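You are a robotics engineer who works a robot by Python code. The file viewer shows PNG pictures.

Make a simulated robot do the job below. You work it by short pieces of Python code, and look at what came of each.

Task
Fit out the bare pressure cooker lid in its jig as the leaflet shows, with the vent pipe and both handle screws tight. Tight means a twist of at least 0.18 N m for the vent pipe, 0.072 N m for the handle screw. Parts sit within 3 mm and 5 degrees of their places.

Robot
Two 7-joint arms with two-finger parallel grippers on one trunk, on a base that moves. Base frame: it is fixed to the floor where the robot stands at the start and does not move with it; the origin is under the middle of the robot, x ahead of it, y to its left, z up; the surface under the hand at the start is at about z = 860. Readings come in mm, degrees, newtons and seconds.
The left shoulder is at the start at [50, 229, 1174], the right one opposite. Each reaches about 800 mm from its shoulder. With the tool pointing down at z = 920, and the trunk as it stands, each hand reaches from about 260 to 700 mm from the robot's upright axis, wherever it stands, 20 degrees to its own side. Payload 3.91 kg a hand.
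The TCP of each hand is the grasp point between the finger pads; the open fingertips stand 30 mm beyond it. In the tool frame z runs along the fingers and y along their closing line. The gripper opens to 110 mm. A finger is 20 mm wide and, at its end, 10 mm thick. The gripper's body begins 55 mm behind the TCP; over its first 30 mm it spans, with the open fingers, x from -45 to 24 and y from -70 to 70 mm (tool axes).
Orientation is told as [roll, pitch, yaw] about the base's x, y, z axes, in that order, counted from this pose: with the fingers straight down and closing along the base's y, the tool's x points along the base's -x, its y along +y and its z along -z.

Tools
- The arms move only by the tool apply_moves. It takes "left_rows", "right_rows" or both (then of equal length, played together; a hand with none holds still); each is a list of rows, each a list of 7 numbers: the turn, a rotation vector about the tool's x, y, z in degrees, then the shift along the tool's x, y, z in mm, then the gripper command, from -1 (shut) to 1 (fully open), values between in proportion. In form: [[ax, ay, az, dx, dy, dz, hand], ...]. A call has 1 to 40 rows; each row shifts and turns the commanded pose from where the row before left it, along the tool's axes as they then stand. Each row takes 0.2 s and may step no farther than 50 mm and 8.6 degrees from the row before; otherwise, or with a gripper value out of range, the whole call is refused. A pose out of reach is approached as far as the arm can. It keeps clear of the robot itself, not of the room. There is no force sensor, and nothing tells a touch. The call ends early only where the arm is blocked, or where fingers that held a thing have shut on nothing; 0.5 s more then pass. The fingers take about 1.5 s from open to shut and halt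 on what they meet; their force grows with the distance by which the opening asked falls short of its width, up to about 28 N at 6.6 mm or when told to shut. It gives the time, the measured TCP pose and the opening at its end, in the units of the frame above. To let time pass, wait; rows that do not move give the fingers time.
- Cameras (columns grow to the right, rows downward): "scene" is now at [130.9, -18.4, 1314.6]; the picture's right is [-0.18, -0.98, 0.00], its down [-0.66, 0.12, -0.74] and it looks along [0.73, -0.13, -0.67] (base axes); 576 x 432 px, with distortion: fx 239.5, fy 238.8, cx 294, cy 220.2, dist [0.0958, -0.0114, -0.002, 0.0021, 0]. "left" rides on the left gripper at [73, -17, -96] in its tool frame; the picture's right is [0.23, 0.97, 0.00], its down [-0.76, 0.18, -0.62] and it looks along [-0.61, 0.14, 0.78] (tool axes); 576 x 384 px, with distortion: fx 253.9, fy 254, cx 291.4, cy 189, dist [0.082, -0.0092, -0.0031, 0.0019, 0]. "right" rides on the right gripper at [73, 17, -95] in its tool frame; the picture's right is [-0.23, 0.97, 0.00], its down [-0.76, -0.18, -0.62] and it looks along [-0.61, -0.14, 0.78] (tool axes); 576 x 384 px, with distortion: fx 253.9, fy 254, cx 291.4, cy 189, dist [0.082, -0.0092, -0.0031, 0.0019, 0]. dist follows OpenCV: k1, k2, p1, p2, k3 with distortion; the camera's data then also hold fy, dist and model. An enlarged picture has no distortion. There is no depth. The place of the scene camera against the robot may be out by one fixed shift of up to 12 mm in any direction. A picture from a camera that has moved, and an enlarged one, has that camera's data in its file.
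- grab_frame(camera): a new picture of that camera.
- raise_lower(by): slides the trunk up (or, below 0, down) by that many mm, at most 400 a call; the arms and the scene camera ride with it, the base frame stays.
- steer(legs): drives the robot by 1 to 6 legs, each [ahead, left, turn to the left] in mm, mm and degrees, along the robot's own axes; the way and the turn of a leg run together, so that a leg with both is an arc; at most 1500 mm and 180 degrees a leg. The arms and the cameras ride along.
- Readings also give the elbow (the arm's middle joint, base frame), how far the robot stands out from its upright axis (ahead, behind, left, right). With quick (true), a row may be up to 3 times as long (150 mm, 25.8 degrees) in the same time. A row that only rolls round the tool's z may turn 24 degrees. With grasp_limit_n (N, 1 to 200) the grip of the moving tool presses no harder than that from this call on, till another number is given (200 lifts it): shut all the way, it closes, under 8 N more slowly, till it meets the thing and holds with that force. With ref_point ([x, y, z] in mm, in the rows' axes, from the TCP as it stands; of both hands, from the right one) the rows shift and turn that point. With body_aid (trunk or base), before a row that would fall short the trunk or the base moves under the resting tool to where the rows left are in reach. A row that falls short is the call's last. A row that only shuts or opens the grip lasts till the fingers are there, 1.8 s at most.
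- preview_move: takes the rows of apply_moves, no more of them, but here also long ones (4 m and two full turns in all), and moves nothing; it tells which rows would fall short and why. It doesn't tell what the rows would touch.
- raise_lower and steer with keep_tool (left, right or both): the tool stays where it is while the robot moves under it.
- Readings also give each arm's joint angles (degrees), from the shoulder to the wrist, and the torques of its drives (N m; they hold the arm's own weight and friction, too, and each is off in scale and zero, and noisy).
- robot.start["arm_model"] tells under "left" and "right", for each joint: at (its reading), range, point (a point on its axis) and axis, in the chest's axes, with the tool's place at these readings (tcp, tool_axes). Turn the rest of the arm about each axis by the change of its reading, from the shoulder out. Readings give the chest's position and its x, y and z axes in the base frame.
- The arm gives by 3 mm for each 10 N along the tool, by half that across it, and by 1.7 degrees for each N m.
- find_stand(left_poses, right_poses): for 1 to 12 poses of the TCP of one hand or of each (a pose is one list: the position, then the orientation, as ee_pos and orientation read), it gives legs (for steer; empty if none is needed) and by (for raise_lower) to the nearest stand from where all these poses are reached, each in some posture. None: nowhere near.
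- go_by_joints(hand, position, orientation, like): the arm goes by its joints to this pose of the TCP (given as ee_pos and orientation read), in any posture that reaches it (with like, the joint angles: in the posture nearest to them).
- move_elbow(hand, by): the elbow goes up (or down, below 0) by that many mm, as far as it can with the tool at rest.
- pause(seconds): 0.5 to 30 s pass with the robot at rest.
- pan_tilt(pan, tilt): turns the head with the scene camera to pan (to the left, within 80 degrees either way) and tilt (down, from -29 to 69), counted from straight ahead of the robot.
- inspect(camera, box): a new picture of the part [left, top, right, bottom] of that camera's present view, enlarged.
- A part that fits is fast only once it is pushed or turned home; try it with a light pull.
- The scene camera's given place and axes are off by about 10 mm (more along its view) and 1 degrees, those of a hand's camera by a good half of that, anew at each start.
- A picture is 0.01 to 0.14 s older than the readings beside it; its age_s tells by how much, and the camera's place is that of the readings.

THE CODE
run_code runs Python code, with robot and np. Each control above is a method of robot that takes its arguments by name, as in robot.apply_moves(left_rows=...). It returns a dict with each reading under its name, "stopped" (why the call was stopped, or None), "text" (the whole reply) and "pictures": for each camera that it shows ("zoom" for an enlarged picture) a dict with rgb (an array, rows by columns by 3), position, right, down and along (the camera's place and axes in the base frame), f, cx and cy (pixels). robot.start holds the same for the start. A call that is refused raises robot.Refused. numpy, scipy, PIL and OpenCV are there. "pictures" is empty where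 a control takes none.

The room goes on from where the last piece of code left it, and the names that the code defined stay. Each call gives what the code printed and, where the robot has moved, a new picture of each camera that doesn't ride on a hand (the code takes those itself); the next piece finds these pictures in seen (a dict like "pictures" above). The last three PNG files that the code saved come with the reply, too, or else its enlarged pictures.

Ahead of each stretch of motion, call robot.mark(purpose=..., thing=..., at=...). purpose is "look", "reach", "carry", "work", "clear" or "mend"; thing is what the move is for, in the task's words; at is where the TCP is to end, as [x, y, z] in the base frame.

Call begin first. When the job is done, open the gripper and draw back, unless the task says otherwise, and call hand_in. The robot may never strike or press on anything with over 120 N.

Request:
begin()

```text
The code runs in /workdir/runs/start0.
clock: 0.0
left_ee_pos: [414.0, 51.5, 1155.3]
left_orientation: [0.0, 0.0, 0.1]
left_opening: 109.8
left_joint angles: [112.6, 23.0, -86.7, 95.7, -67.9, 99.6, -104.7]
left_joint torques: [11.2, 1.77, 4.93, -2.04, -0.16, -0.08, -0.1]
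left_elbow: [317.8, 333.3, 1286.4]
right_ee_pos: [354.8, -323.2, 1134.0]
right_orientation: [-0.1, 0.1, 0.0]
right_opening: 109.8
right_joint angles: [-10.1, 124.5, 22.5, 116.8, -55.4, 83.1, -145.3]
right_joint torques: [6.86, 5.51, 4.67, -3.8, 0.13, -0.06, -0.06]
right_elbow: [101.8, -478.5, 1348.2]
trunk travel left (down, up): [-394.0, 109.0]
robot x, y, heading: [1.2, -1.8, 0.2]
stands out: [459.0, 295.0, 389.0, 555.0]
chest position: [-0.1, 0.3, 1174.0]
chest axes: [[1.0, 0.0, 0.0], [0.0, 1.0, 0.0], [0.0, 0.0, 1.0]]
head pan, tilt: [-10.2, 42.4]
at 0 s; pictures: scene
```

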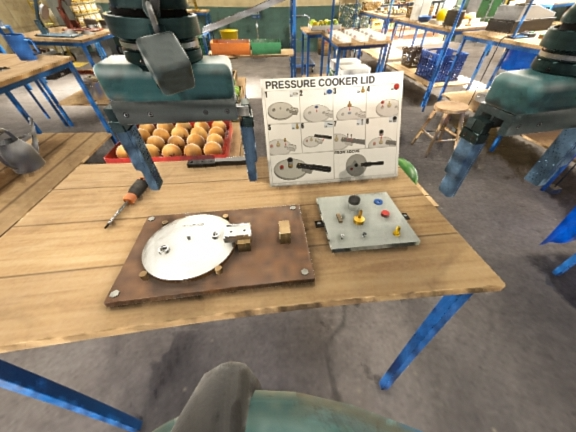

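```python
from PIL import Image
print(robot.start.keys())
def zoom(cam,box,name):
    r=robot.inspect(camera=cam,box=box)
    p=r['pictures']['zoom']
    Image.fromarray(p['rgb']).save(name)
    print(name,p['rgb'].shape,{k:v for k,v in p.items() if k!='rgb'})
    return p
z1=zoom('scene',[255,65,415,190],'leaf.png')
z2=zoom('scene',[305,180,430,265],'tray.png')
z3=zoom('scene',[100,190,325,315],'lid.png')
```

```text
dict_keys(['stopped', 'text', 'clock', 'left_ee_pos', 'left_orientation', 'left_opening', 'left_joint angles', 'left_joint torques', 'left_elbow', 'right_ee_pos', 'right_orientation', 'right_opening', 'right_joint angles', 'right_joint torques', 'right_elbow', 'trunk travel left (down, up)', 'robot x, y, heading', 'stands out', 'chest position', 'chest axes', 'head pan, tilt', 'pictures', 'arm_model'])
leaf.png (435, 576, 3) {'position': array([ 130.9,  -18.4, 1314.6]), 'right': array([-0.1775, -0.9841,  0.    ]), 'down': array([-0.664 ,  0.1198, -0.738 ]), 'along': array([ 0.7263, -0.131 , -0.6748]), 'f': 867.2, 'cx': 145.1, 'cy': 541.4, 'age_s': 0.049}
tray.png (435, 576, 3) {'position': array([ 130.9,  -18.4, 1314.6]), 'right': array([-0.1775, -0.9841,  0.    ]), 'down': array([-0.664 ,  0.1198, -0.738 ]), 'along': array([ 0.7263, -0.131 , -0.6748]), 'f': 1141.3, 'cx': -52.4, 'cy': 206.4, 'age_s': 0.049}
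lid.png (435, 576, 3) {'position': array([ 130.9,  -18.4, 1314.6]), 'right': array([-0.1775, -0.9841,  0.    ]), 'down': array([-0.664 ,  0.1198, -0.738 ]), 'along': array([ 0.7263, -0.131 , -0.6748]), 'f': 639.2, 'cx': 493.5, 'cy': 132.5, 'age_s': 0.049}
at 0 s; pictures: leaf.png, tray.png, lid.png
```

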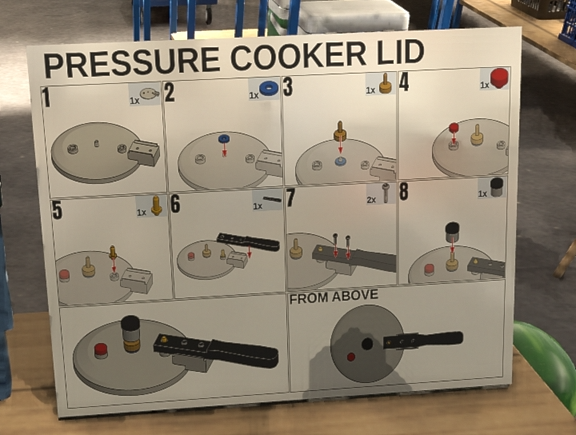

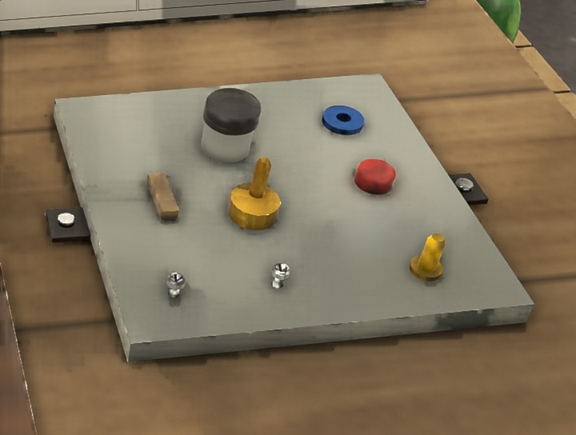

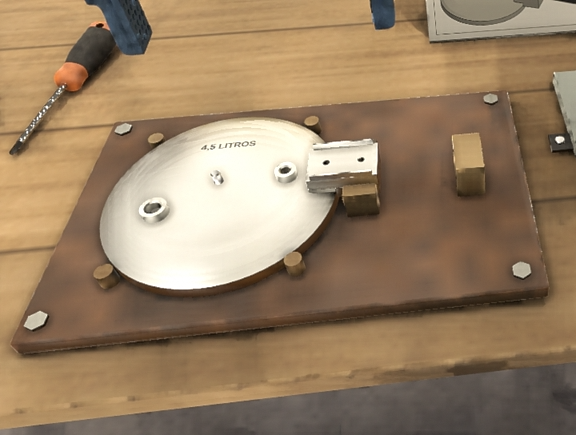

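```python
def zoom(cam,box,name,up=2):
    r=robot.inspect(camera=cam,box=box)
    p=r['pictures']['zoom']
    im=Image.fromarray(p['rgb'])
    if up!=1: im=im.resize((im.width*up,im.height*up),Image.LANCZOS)
    im.save(name)
    return p
z=zoom('scene',[262,85,338,155],'a.png')
z=zoom('scene',[330,80,406,155],'b.png')
z=zoom('scene',[265,140,405,190],'c.png')
```

```text
at 0 s; pictures: a.png, b.png, c.png
```

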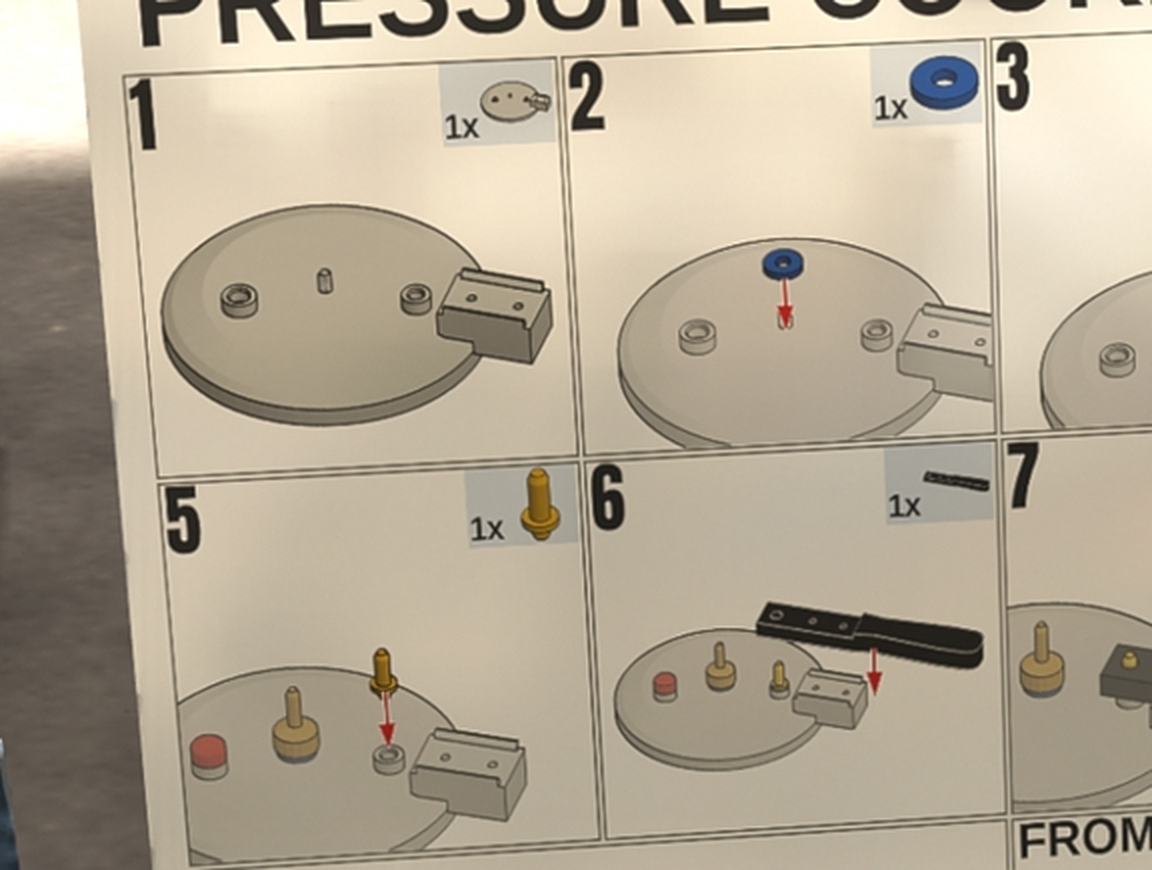

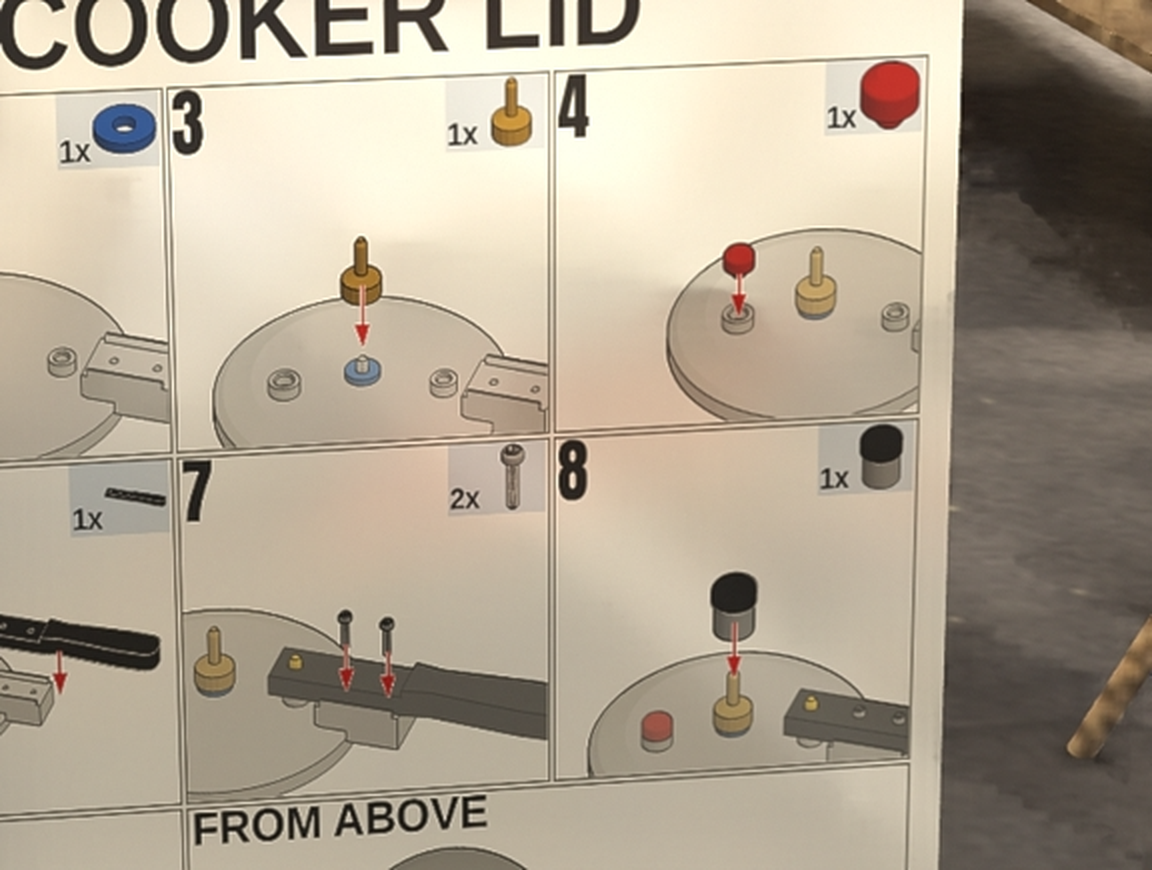

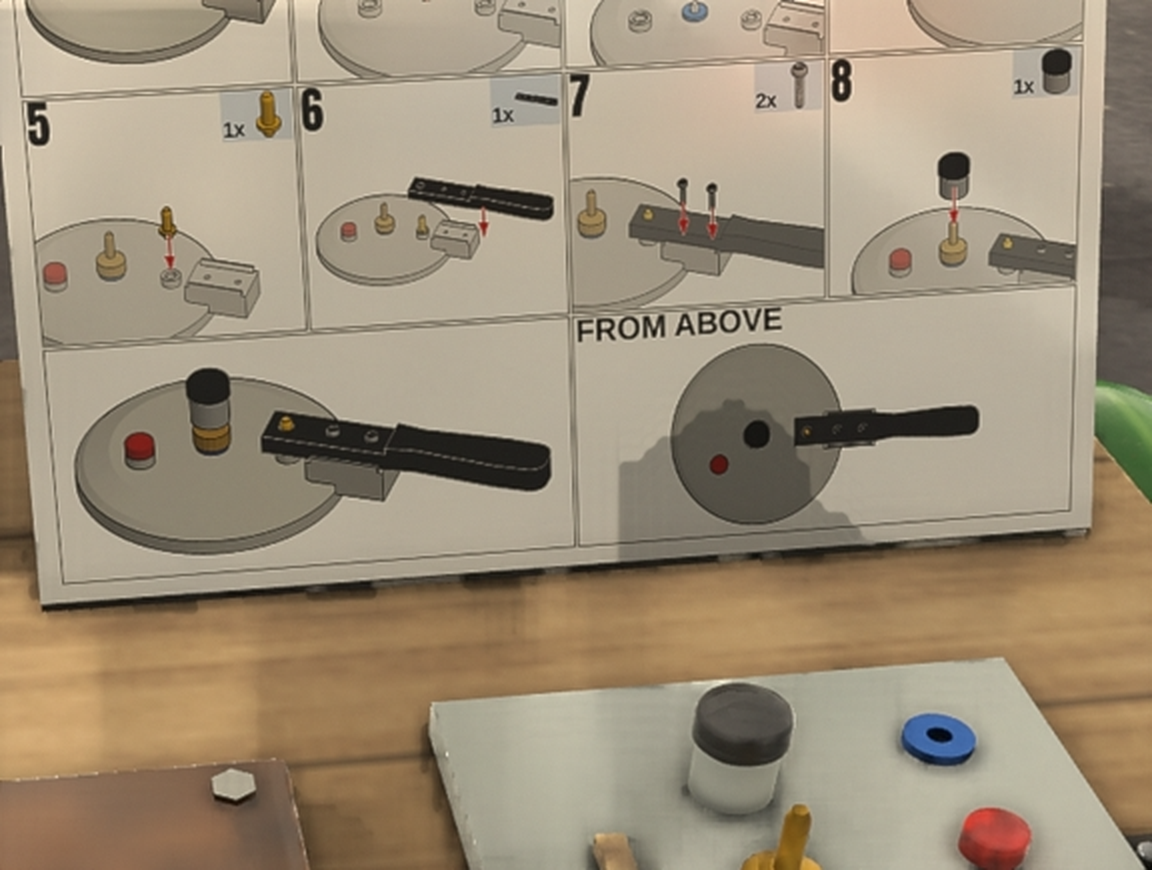

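```python
z=zoom('scene',[90,140,260,240],'a.png')
def grab(cam,name=None,up=2):
    r=robot.grab_frame(camera=cam)
    p=r['pictures'][cam]
    if name:
        im=Image.fromarray(p['rgb'])
        if up!=1: im=im.resize((im.width*up,im.height*up),Image.LANCZOS)
        im.save(name)
    return p
pl=grab('left','b.png'); pr=grab('right','c.png')
for p in (pl,pr,robot.start['pictures']['scene']): print({k:v for k,v in p.items() if k!='rgb'})
print(robot.start['arm_model'])
```

```text
{'position': array([ 341. ,   34.2, 1250.5]), 'right': array([-0.2295,  0.9733, -0.0019]), 'down': array([0.7599, 0.1803, 0.6244]), 'along': array([ 0.6081,  0.1418, -0.7811]), 'f': 253.9, 'cx': 291.4, 'cy': 189.0, 'fy': 254.0, 'dist': array([ 0.082 , -0.0092, -0.0031,  0.0019,  0.    ]), 'model': 'radial', 'age_s': 0.034}
{'position': array([ 281.6, -306. , 1230.6]), 'right': array([ 2.264e-01,  9.740e-01, -4.000e-04]), 'down': array([ 0.7616, -0.1768,  0.6235]), 'along': array([ 0.6071, -0.1415, -0.7818]), 'f': 253.9, 'cx': 291.4, 'cy': 189.0, 'fy': 254.0, 'dist': array([ 0.082 , -0.0092, -0.0031,  0.0019,  0.    ]), 'model': 'radial', 'age_s': 0.024}
{'position': array([ 130.9,  -18.4, 1314.6]), 'right': array([-0.1775, -0.9841,  0.    ]), 'down': array([-0.664 ,  0.1198, -0.738 ]), 'along': array([ 0.7263, -0.131 , -0.6748]), 'f': 239.5, 'cx': 294.0, 'cy': 220.2, 'fy': 238.8, 'dist': array([ 0.0958, -0.0114, -0.002 ,  0.0021,  0.    ]), 'model': 'radial', 'age_s': 0.049}
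{'left': {'at': [112.59, 22.99, -86.71, 95.67, -67.85, 99.57, -104.74], 'range': [[-66.0, 170.0], [-23.0, 147.0], [-147.0, 147.0], [2.0, 144.0], [-164.0, 164.0], [-115.0, 115.0], [-172.0, 172.0]], 'point': [[50.0, 164.6, 0.0], [50.0, 229.0, 0.0], [129.0, 265.3, 32.9], [320.2, 331.7, 113.7], [362.0, 246.1, 137.2], [413.5, 51.7, 171.2], [413.5, 51.7, 116.2]], 'axis': [[0.0, -1.0, 0.0], [-0.3842, 0.0, 0.9232], [-0.8499, -0.3905, -0.3537], [0.4043, -0.0529, -0.9131], [-0.2523, 0.9531, -0.1669], [0.9667, 0.256, 0.0003], [-0.0004, 0.0005, 1.0]], 'slides': [False, False, False, False, False, False, False], 'tcp': [413.6, 51.6, -18.8], 'tool_axes': [[-1.0, -0.0016, -0.0004], [-0.0016, 1.0, -0.0005], [0.0004, -0.0005, -1.0]]}, 'right': {'at': [-10.12, 124.48, 22.51, 116.82, -55.37, 83.15, -145.28], 'range': [[-66.0, 170.0], [-23.0, 147.0], [-147.0, 147.0], [2.0, 144.0], [-164.0, 164.0], [-115.0, 115.0], [-172.0, 172.0]], 'point': [[50.0, -164.6, 0.0], [50.0, -229.0, 0.0], [59.2, -305.7, 51.8], [100.1, -480.2, 175.7], [189.0, -438.7, 175.6], [355.5, -323.4, 151.3], [355.5, -323.3, 96.3]], 'axis': [[0.0, -1.0, 0.0], [-0.9844, 0.0, 0.1757], [0.0995, -0.8243, 0.5573], [-0.2431, 0.523, 0.8169], [0.8162, 0.5654, -0.1191], [-0.5694, 0.8221, 0.0], [0.0002, 0.0001, -1.0]], 'slides': [False, False, False, False, False, False, False], 'tcp': [355.5, -323.3, -38.7], 'tool_axes': [[-1.0, 0.0003, -0.0002], [0.0003, 1.0, 0.0001], [0.0002, 0.0001, -1.0]]}}
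at 0 s; pictures: a.png, b.png, c.png
```

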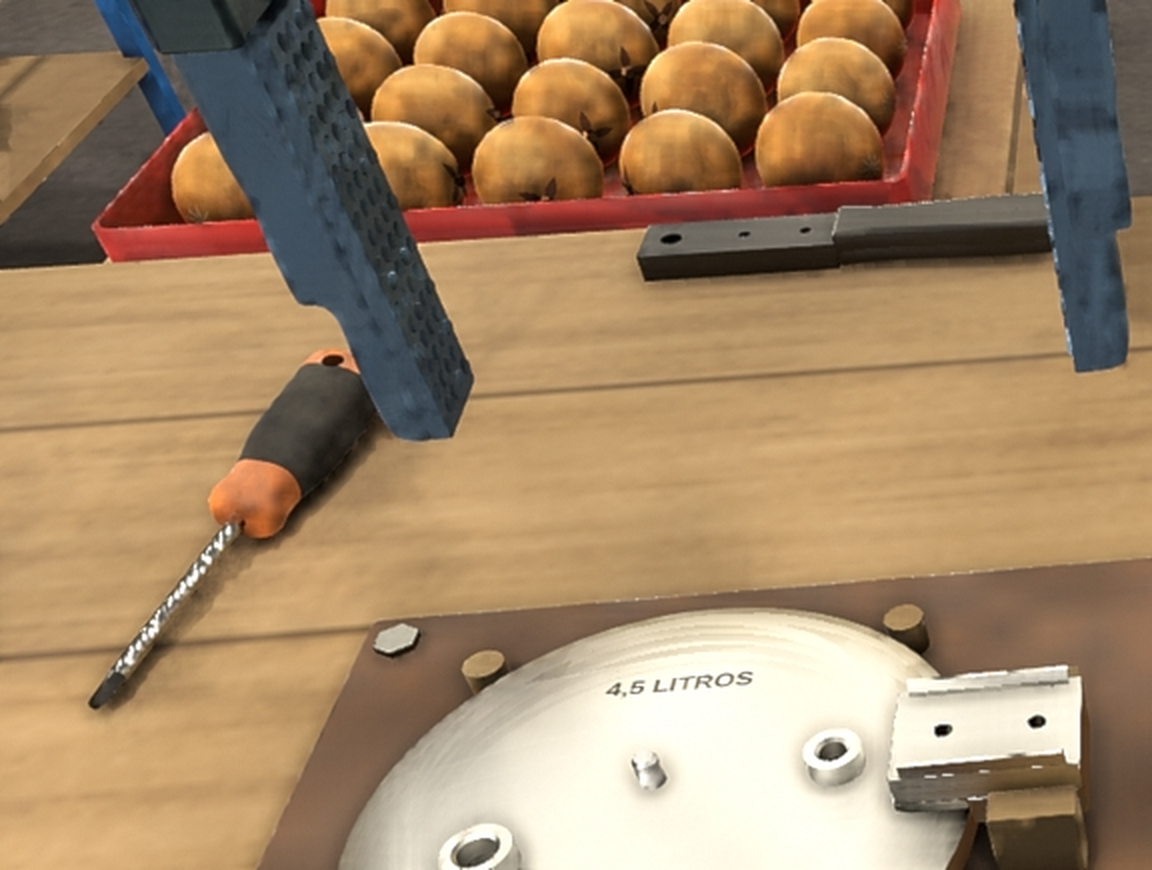

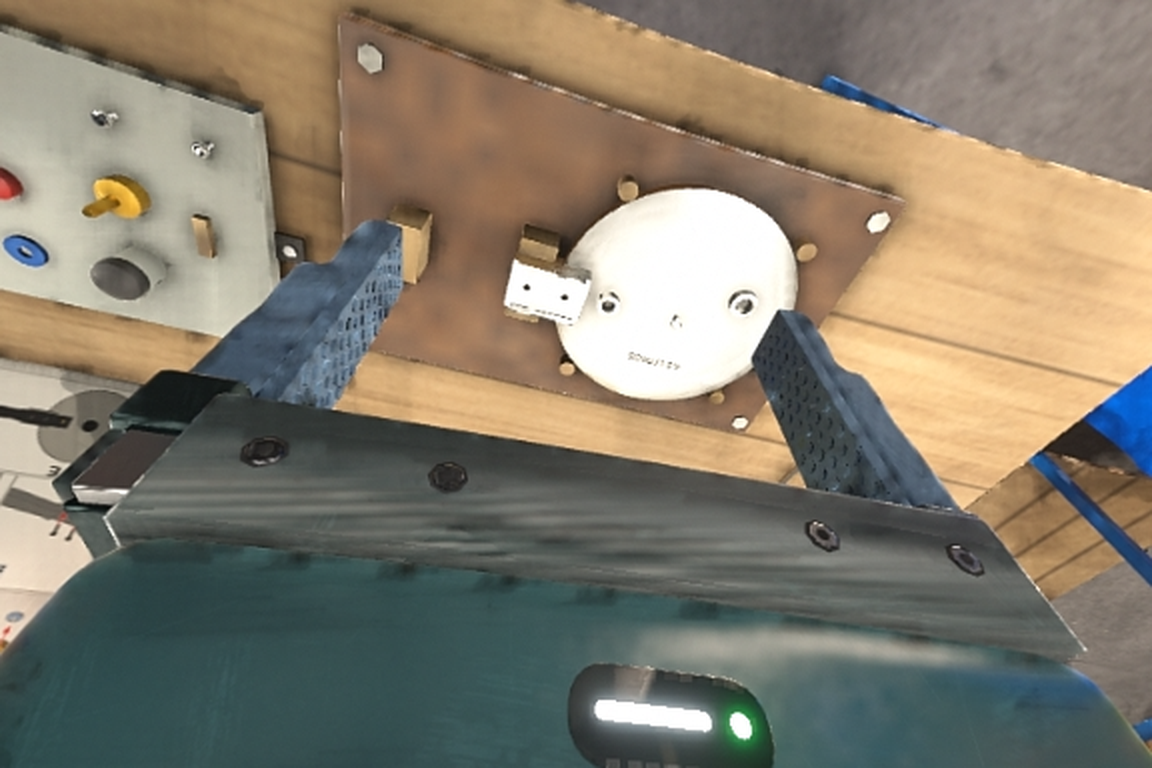

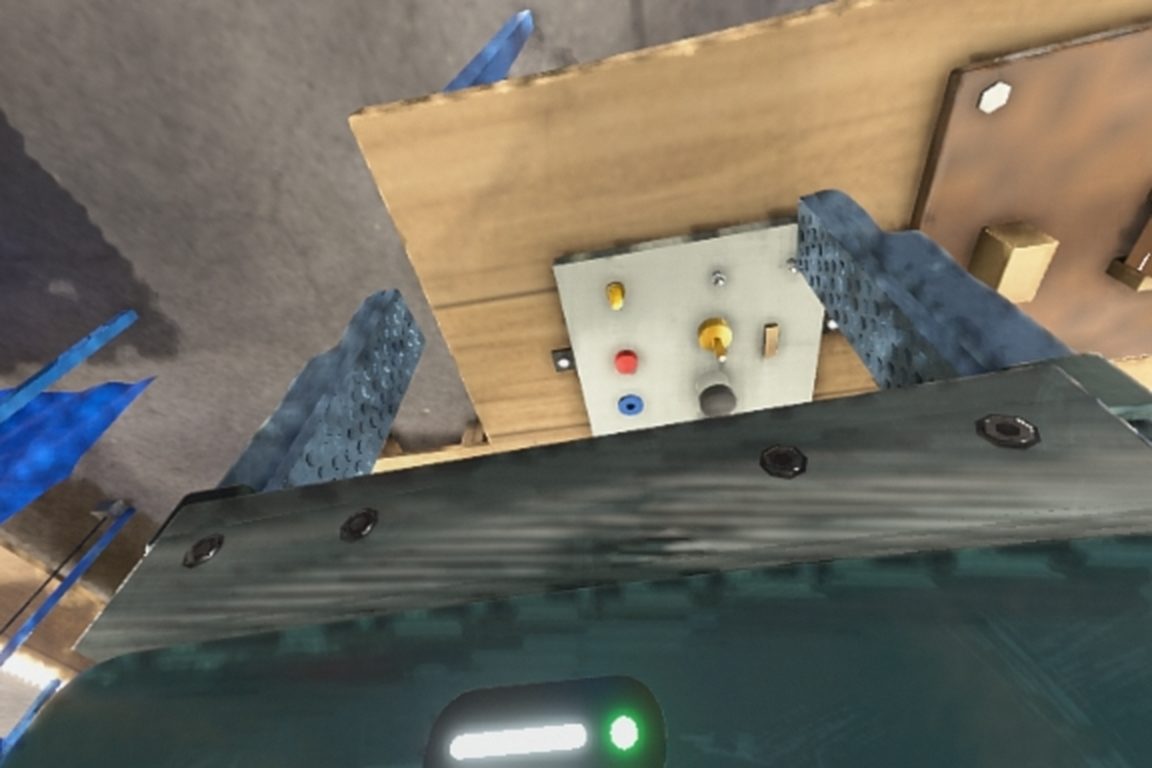

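```python
import cv2, pickle
from scipy.spatial.transform import Rotation as Rot
PICS={}
state=dict(robot.start)
def Rtool(ori):
    return Rot.from_euler('xyz',ori,degrees=True).as_matrix()@np.diag([-1.,1,-1])
def zoom(cam,box,name,up=2):
    r=robot.inspect(camera=cam,box=[float(b) for b in box])
    p=dict(r['pictures']['zoom']); p['cam']=cam
    if cam!='scene':
        p['tcp']=np.array(state[cam+'_ee_pos']); p['R']=Rtool(state[cam+'_orientation'])
    im=Image.fromarray(p['rgb'])
    if up!=1: im=im.resize((im.width*up,im.height*up),Image.LANCZOS)
    im.save(name+'.png'); p['up']=up
    PICS[name]=p
    return p
p=zoom('scene',[325,190,410,250],'s_tray')
print({k:v for k,v in p.items() if k!='rgb'})
p=zoom('right',[285,120,410,220],'r0_tray')
print({k:v for k,v in p.items() if k!='rgb'})
p=zoom('left',[0,40,130,160],'l0_tray')
print({k:v for k,v in p.items() if k!='rgb'})
r=robot.inspect(camera='left',box=[0,40,130,160]); print(r.keys(), r['text'])
```

```text
{'position': array([ 130.9,  -18.4, 1314.6]), 'right': array([-0.1775, -0.9841,  0.    ]), 'down': array([-0.664 ,  0.1198, -0.738 ]), 'along': array([ 0.7263, -0.131 , -0.6748]), 'f': 1673.4, 'cx': -215.9, 'cy': 218.5, 'age_s': 0.049, 'cam': 'scene', 'up': 2}
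{'position': array([ 281.6, -306. , 1230.6]), 'right': array([ 2.264e-01,  9.740e-01, -4.000e-04]), 'down': array([ 0.7616, -0.1768,  0.6235]), 'along': array([ 0.6071, -0.1415, -0.7818]), 'f': 981.0, 'cx': 75.7, 'cy': 264.1, 'age_s': 0.024, 'cam': 'right', 'tcp': array([ 354.8, -323.2, 1134. ]), 'R': array([[-9.99998477e-01, -3.04617110e-06, -1.74532571e-03],
       [-2.11758237e-22,  9.99998477e-01, -1.74532837e-03],
       [ 1.74532837e-03, -1.74532571e-03, -9.99996954e-01]]), 'up': 2}
{'position': array([ 341. ,   34.2, 1250.5]), 'right': array([-0.2295,  0.9733, -0.0019]), 'down': array([0.7599, 0.1803, 0.6244]), 'along': array([ 0.6081,  0.1418, -0.7811]), 'f': 847.8, 'cx': 953.3, 'cy': 470.8, 'age_s': 0.034, 'cam': 'left', 'tcp': array([ 414. ,   51.5, 1155.3]), 'R': array([[-0.99999848, -0.00174533,  0.        ],
       [-0.00174533,  0.99999848,  0.        ],
       [ 0.        ,  0.        , -1.        ]]), 'up': 2}
dict_keys(['stopped', 'text', '3.34 times; it has an f, cx and cy of its own', 'pictures']) 3.34 times; it has an f, cx and cy of its own
at 0 s; pictures: s_tray.png, r0_tray.png, l0_tray.png
```

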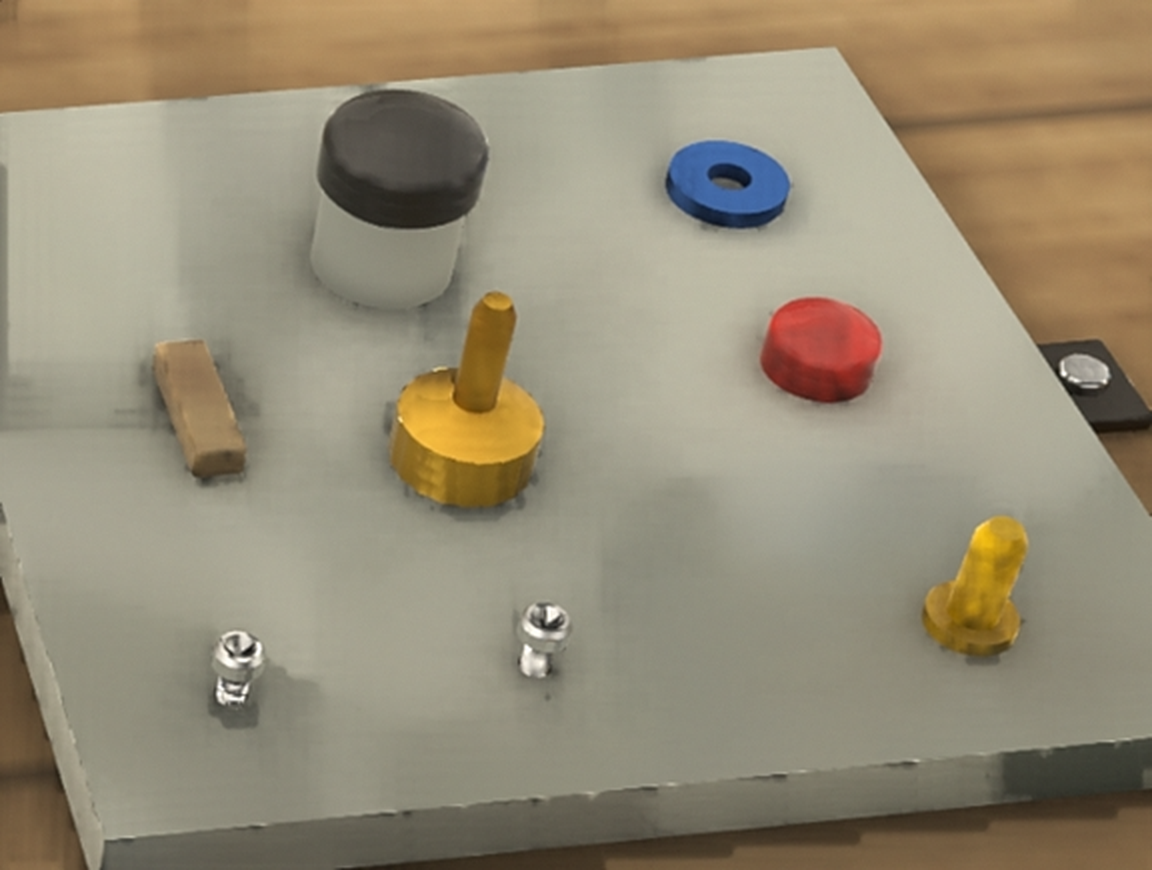

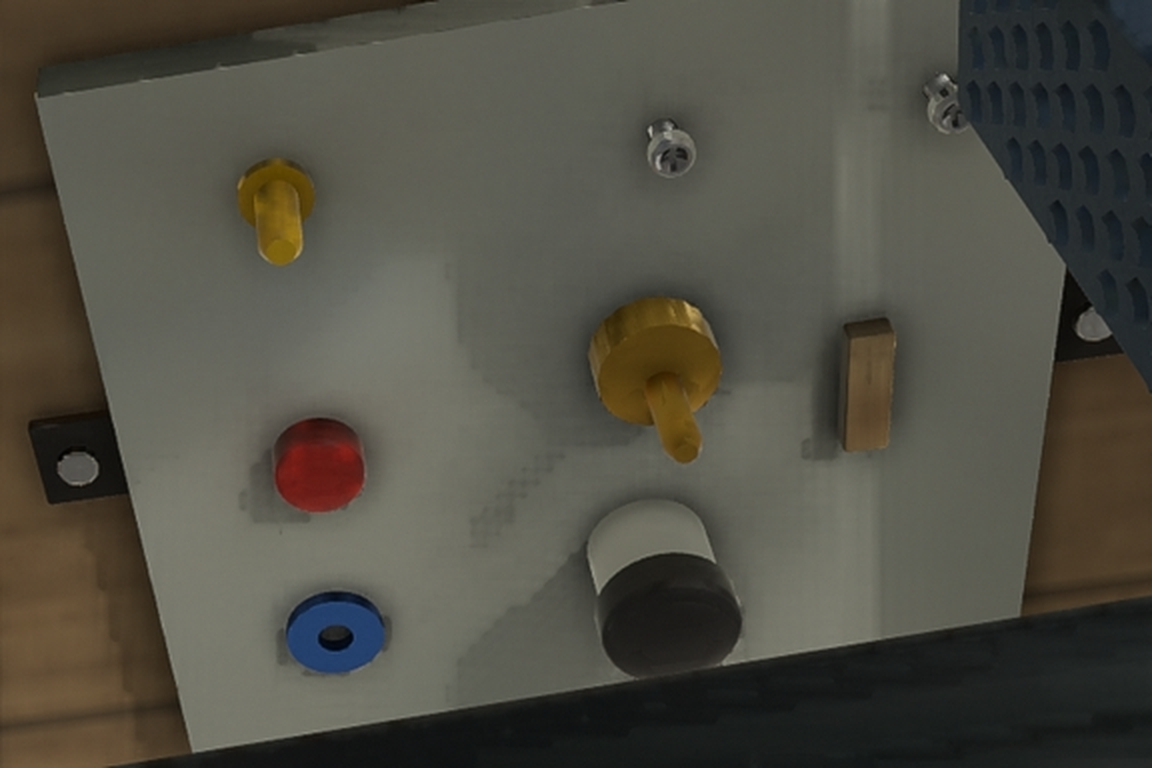

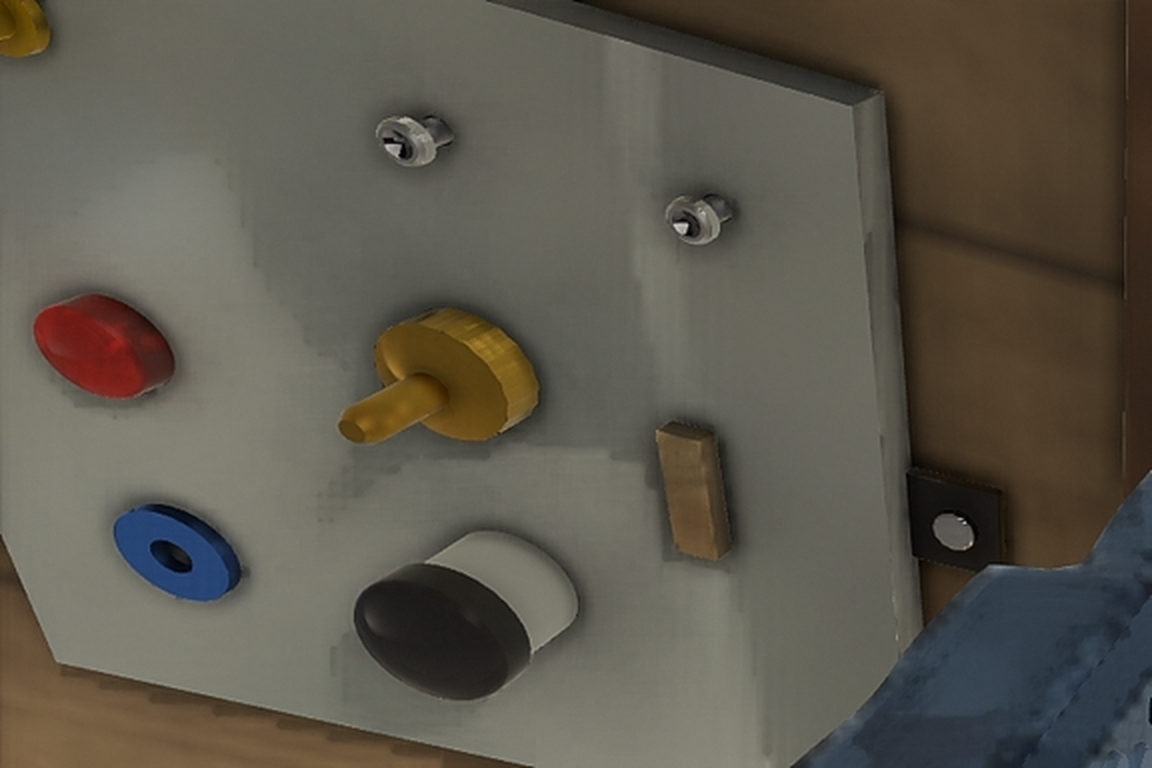

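```python
p=zoom('scene',[150,205,260,275],'s_lid')
p=zoom('left',[245,100,390,200],'l0_lid')
p=zoom('scene',[95,170,160,235],'s_drv')
```

```text
at 0 s; pictures: s_lid.png, l0_lid.png, s_drv.png
```

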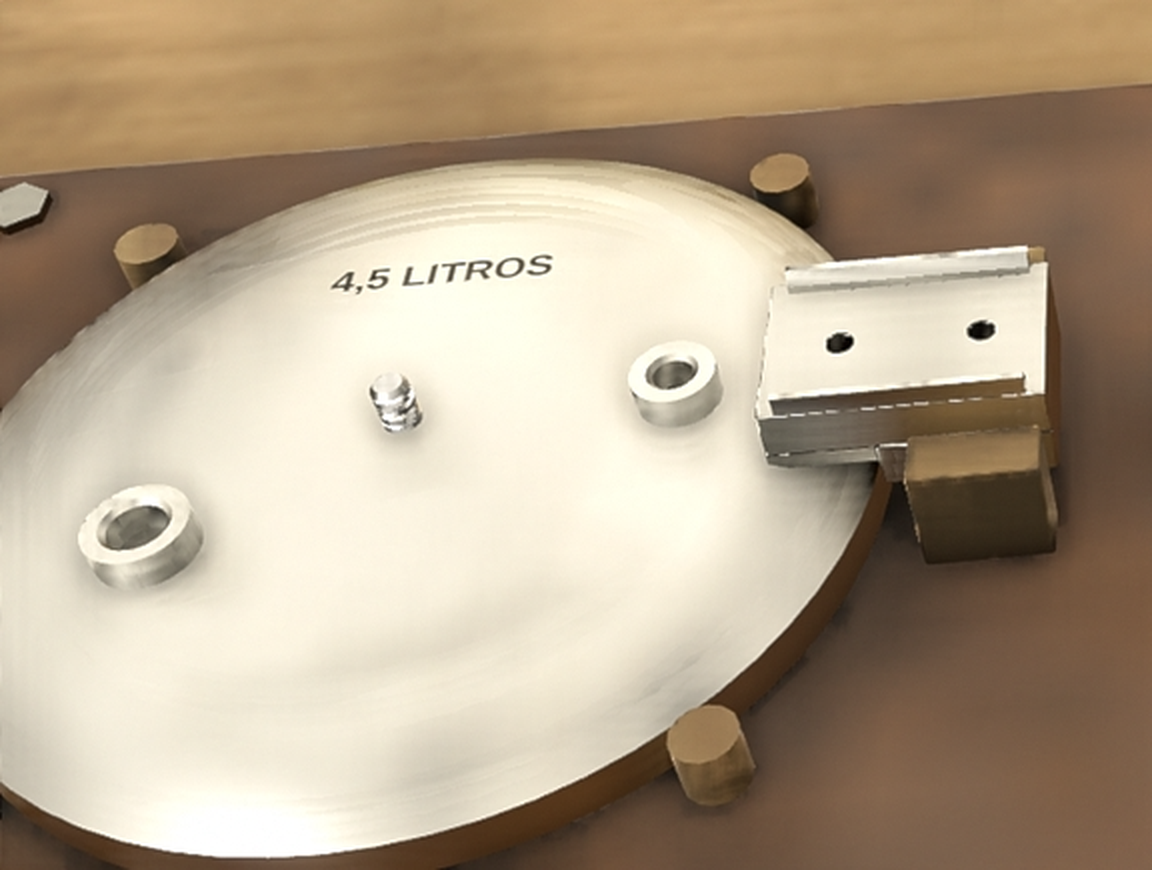

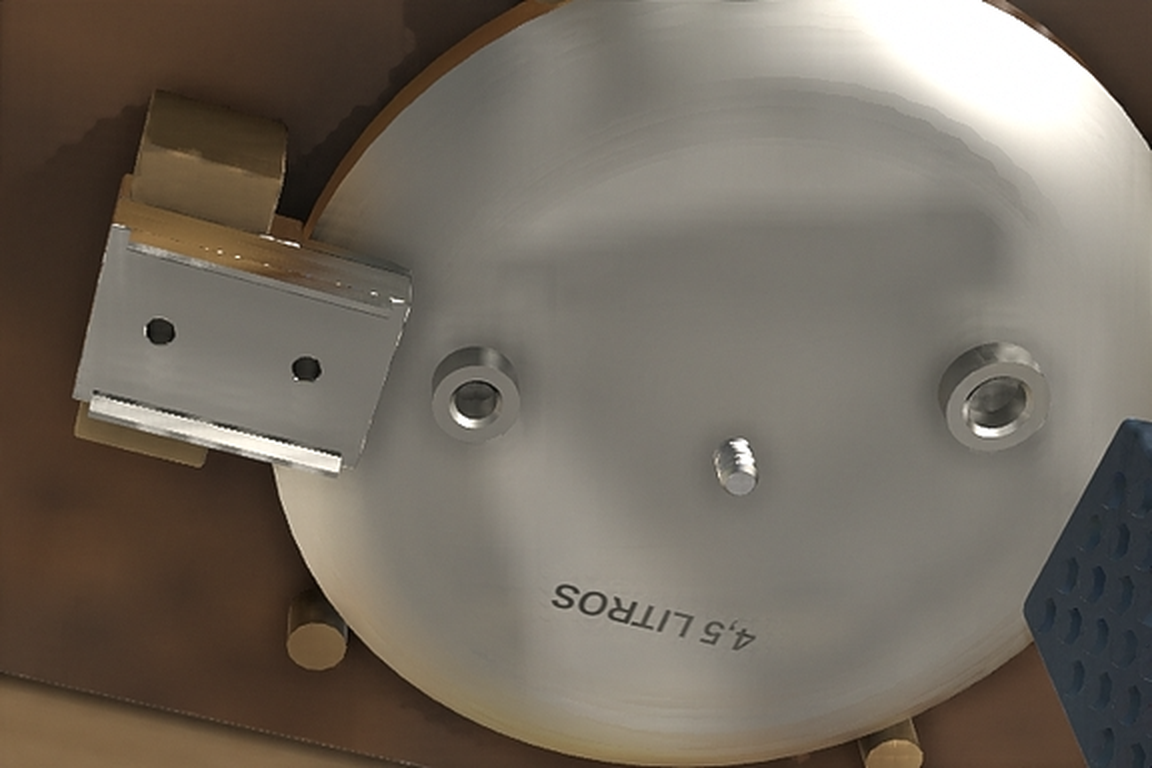

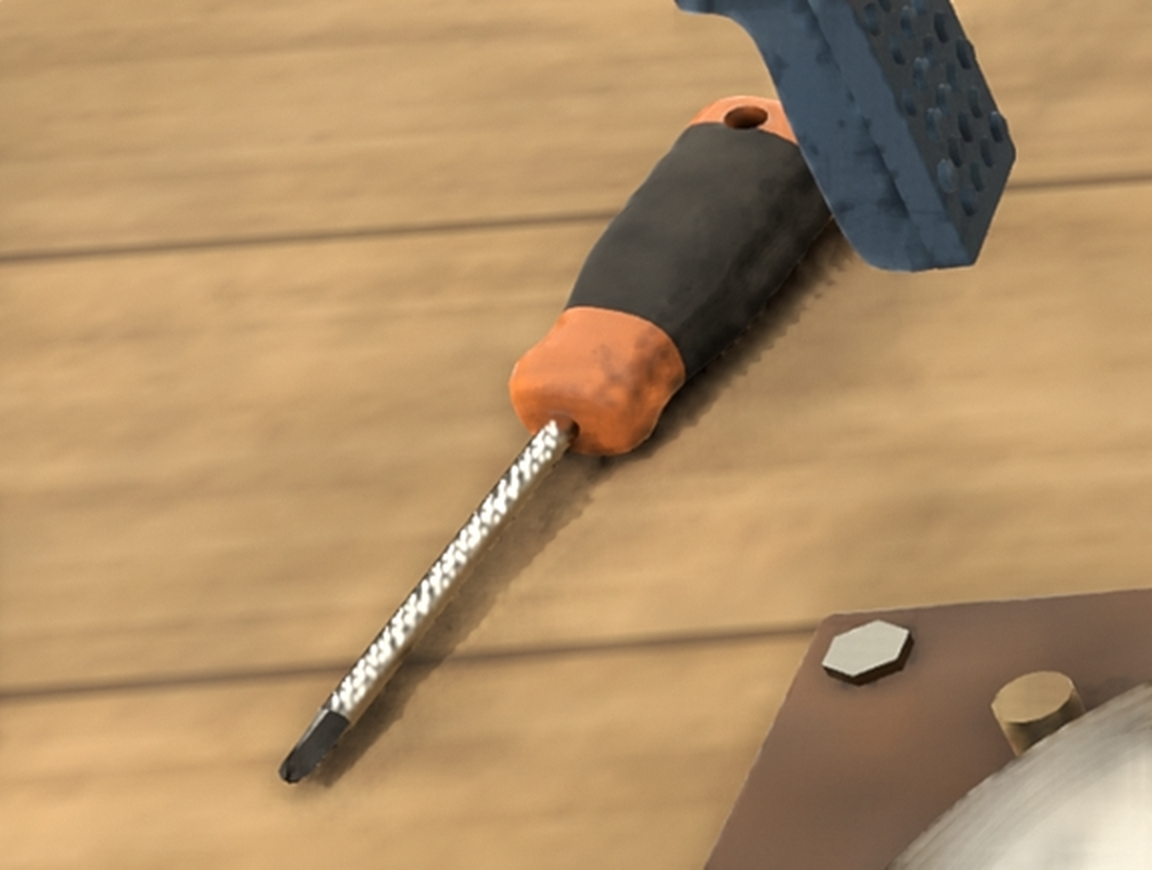

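```python
p=zoom('scene',[215,190,335,290],'s_jig')
p=zoom('left',[150,0,330,150],'l0_jig')
p=zoom('right',[450,10,576,170],'r0_jig')
```

```text
at 0 s; pictures: s_jig.png, l0_jig.png, r0_jig.png
```

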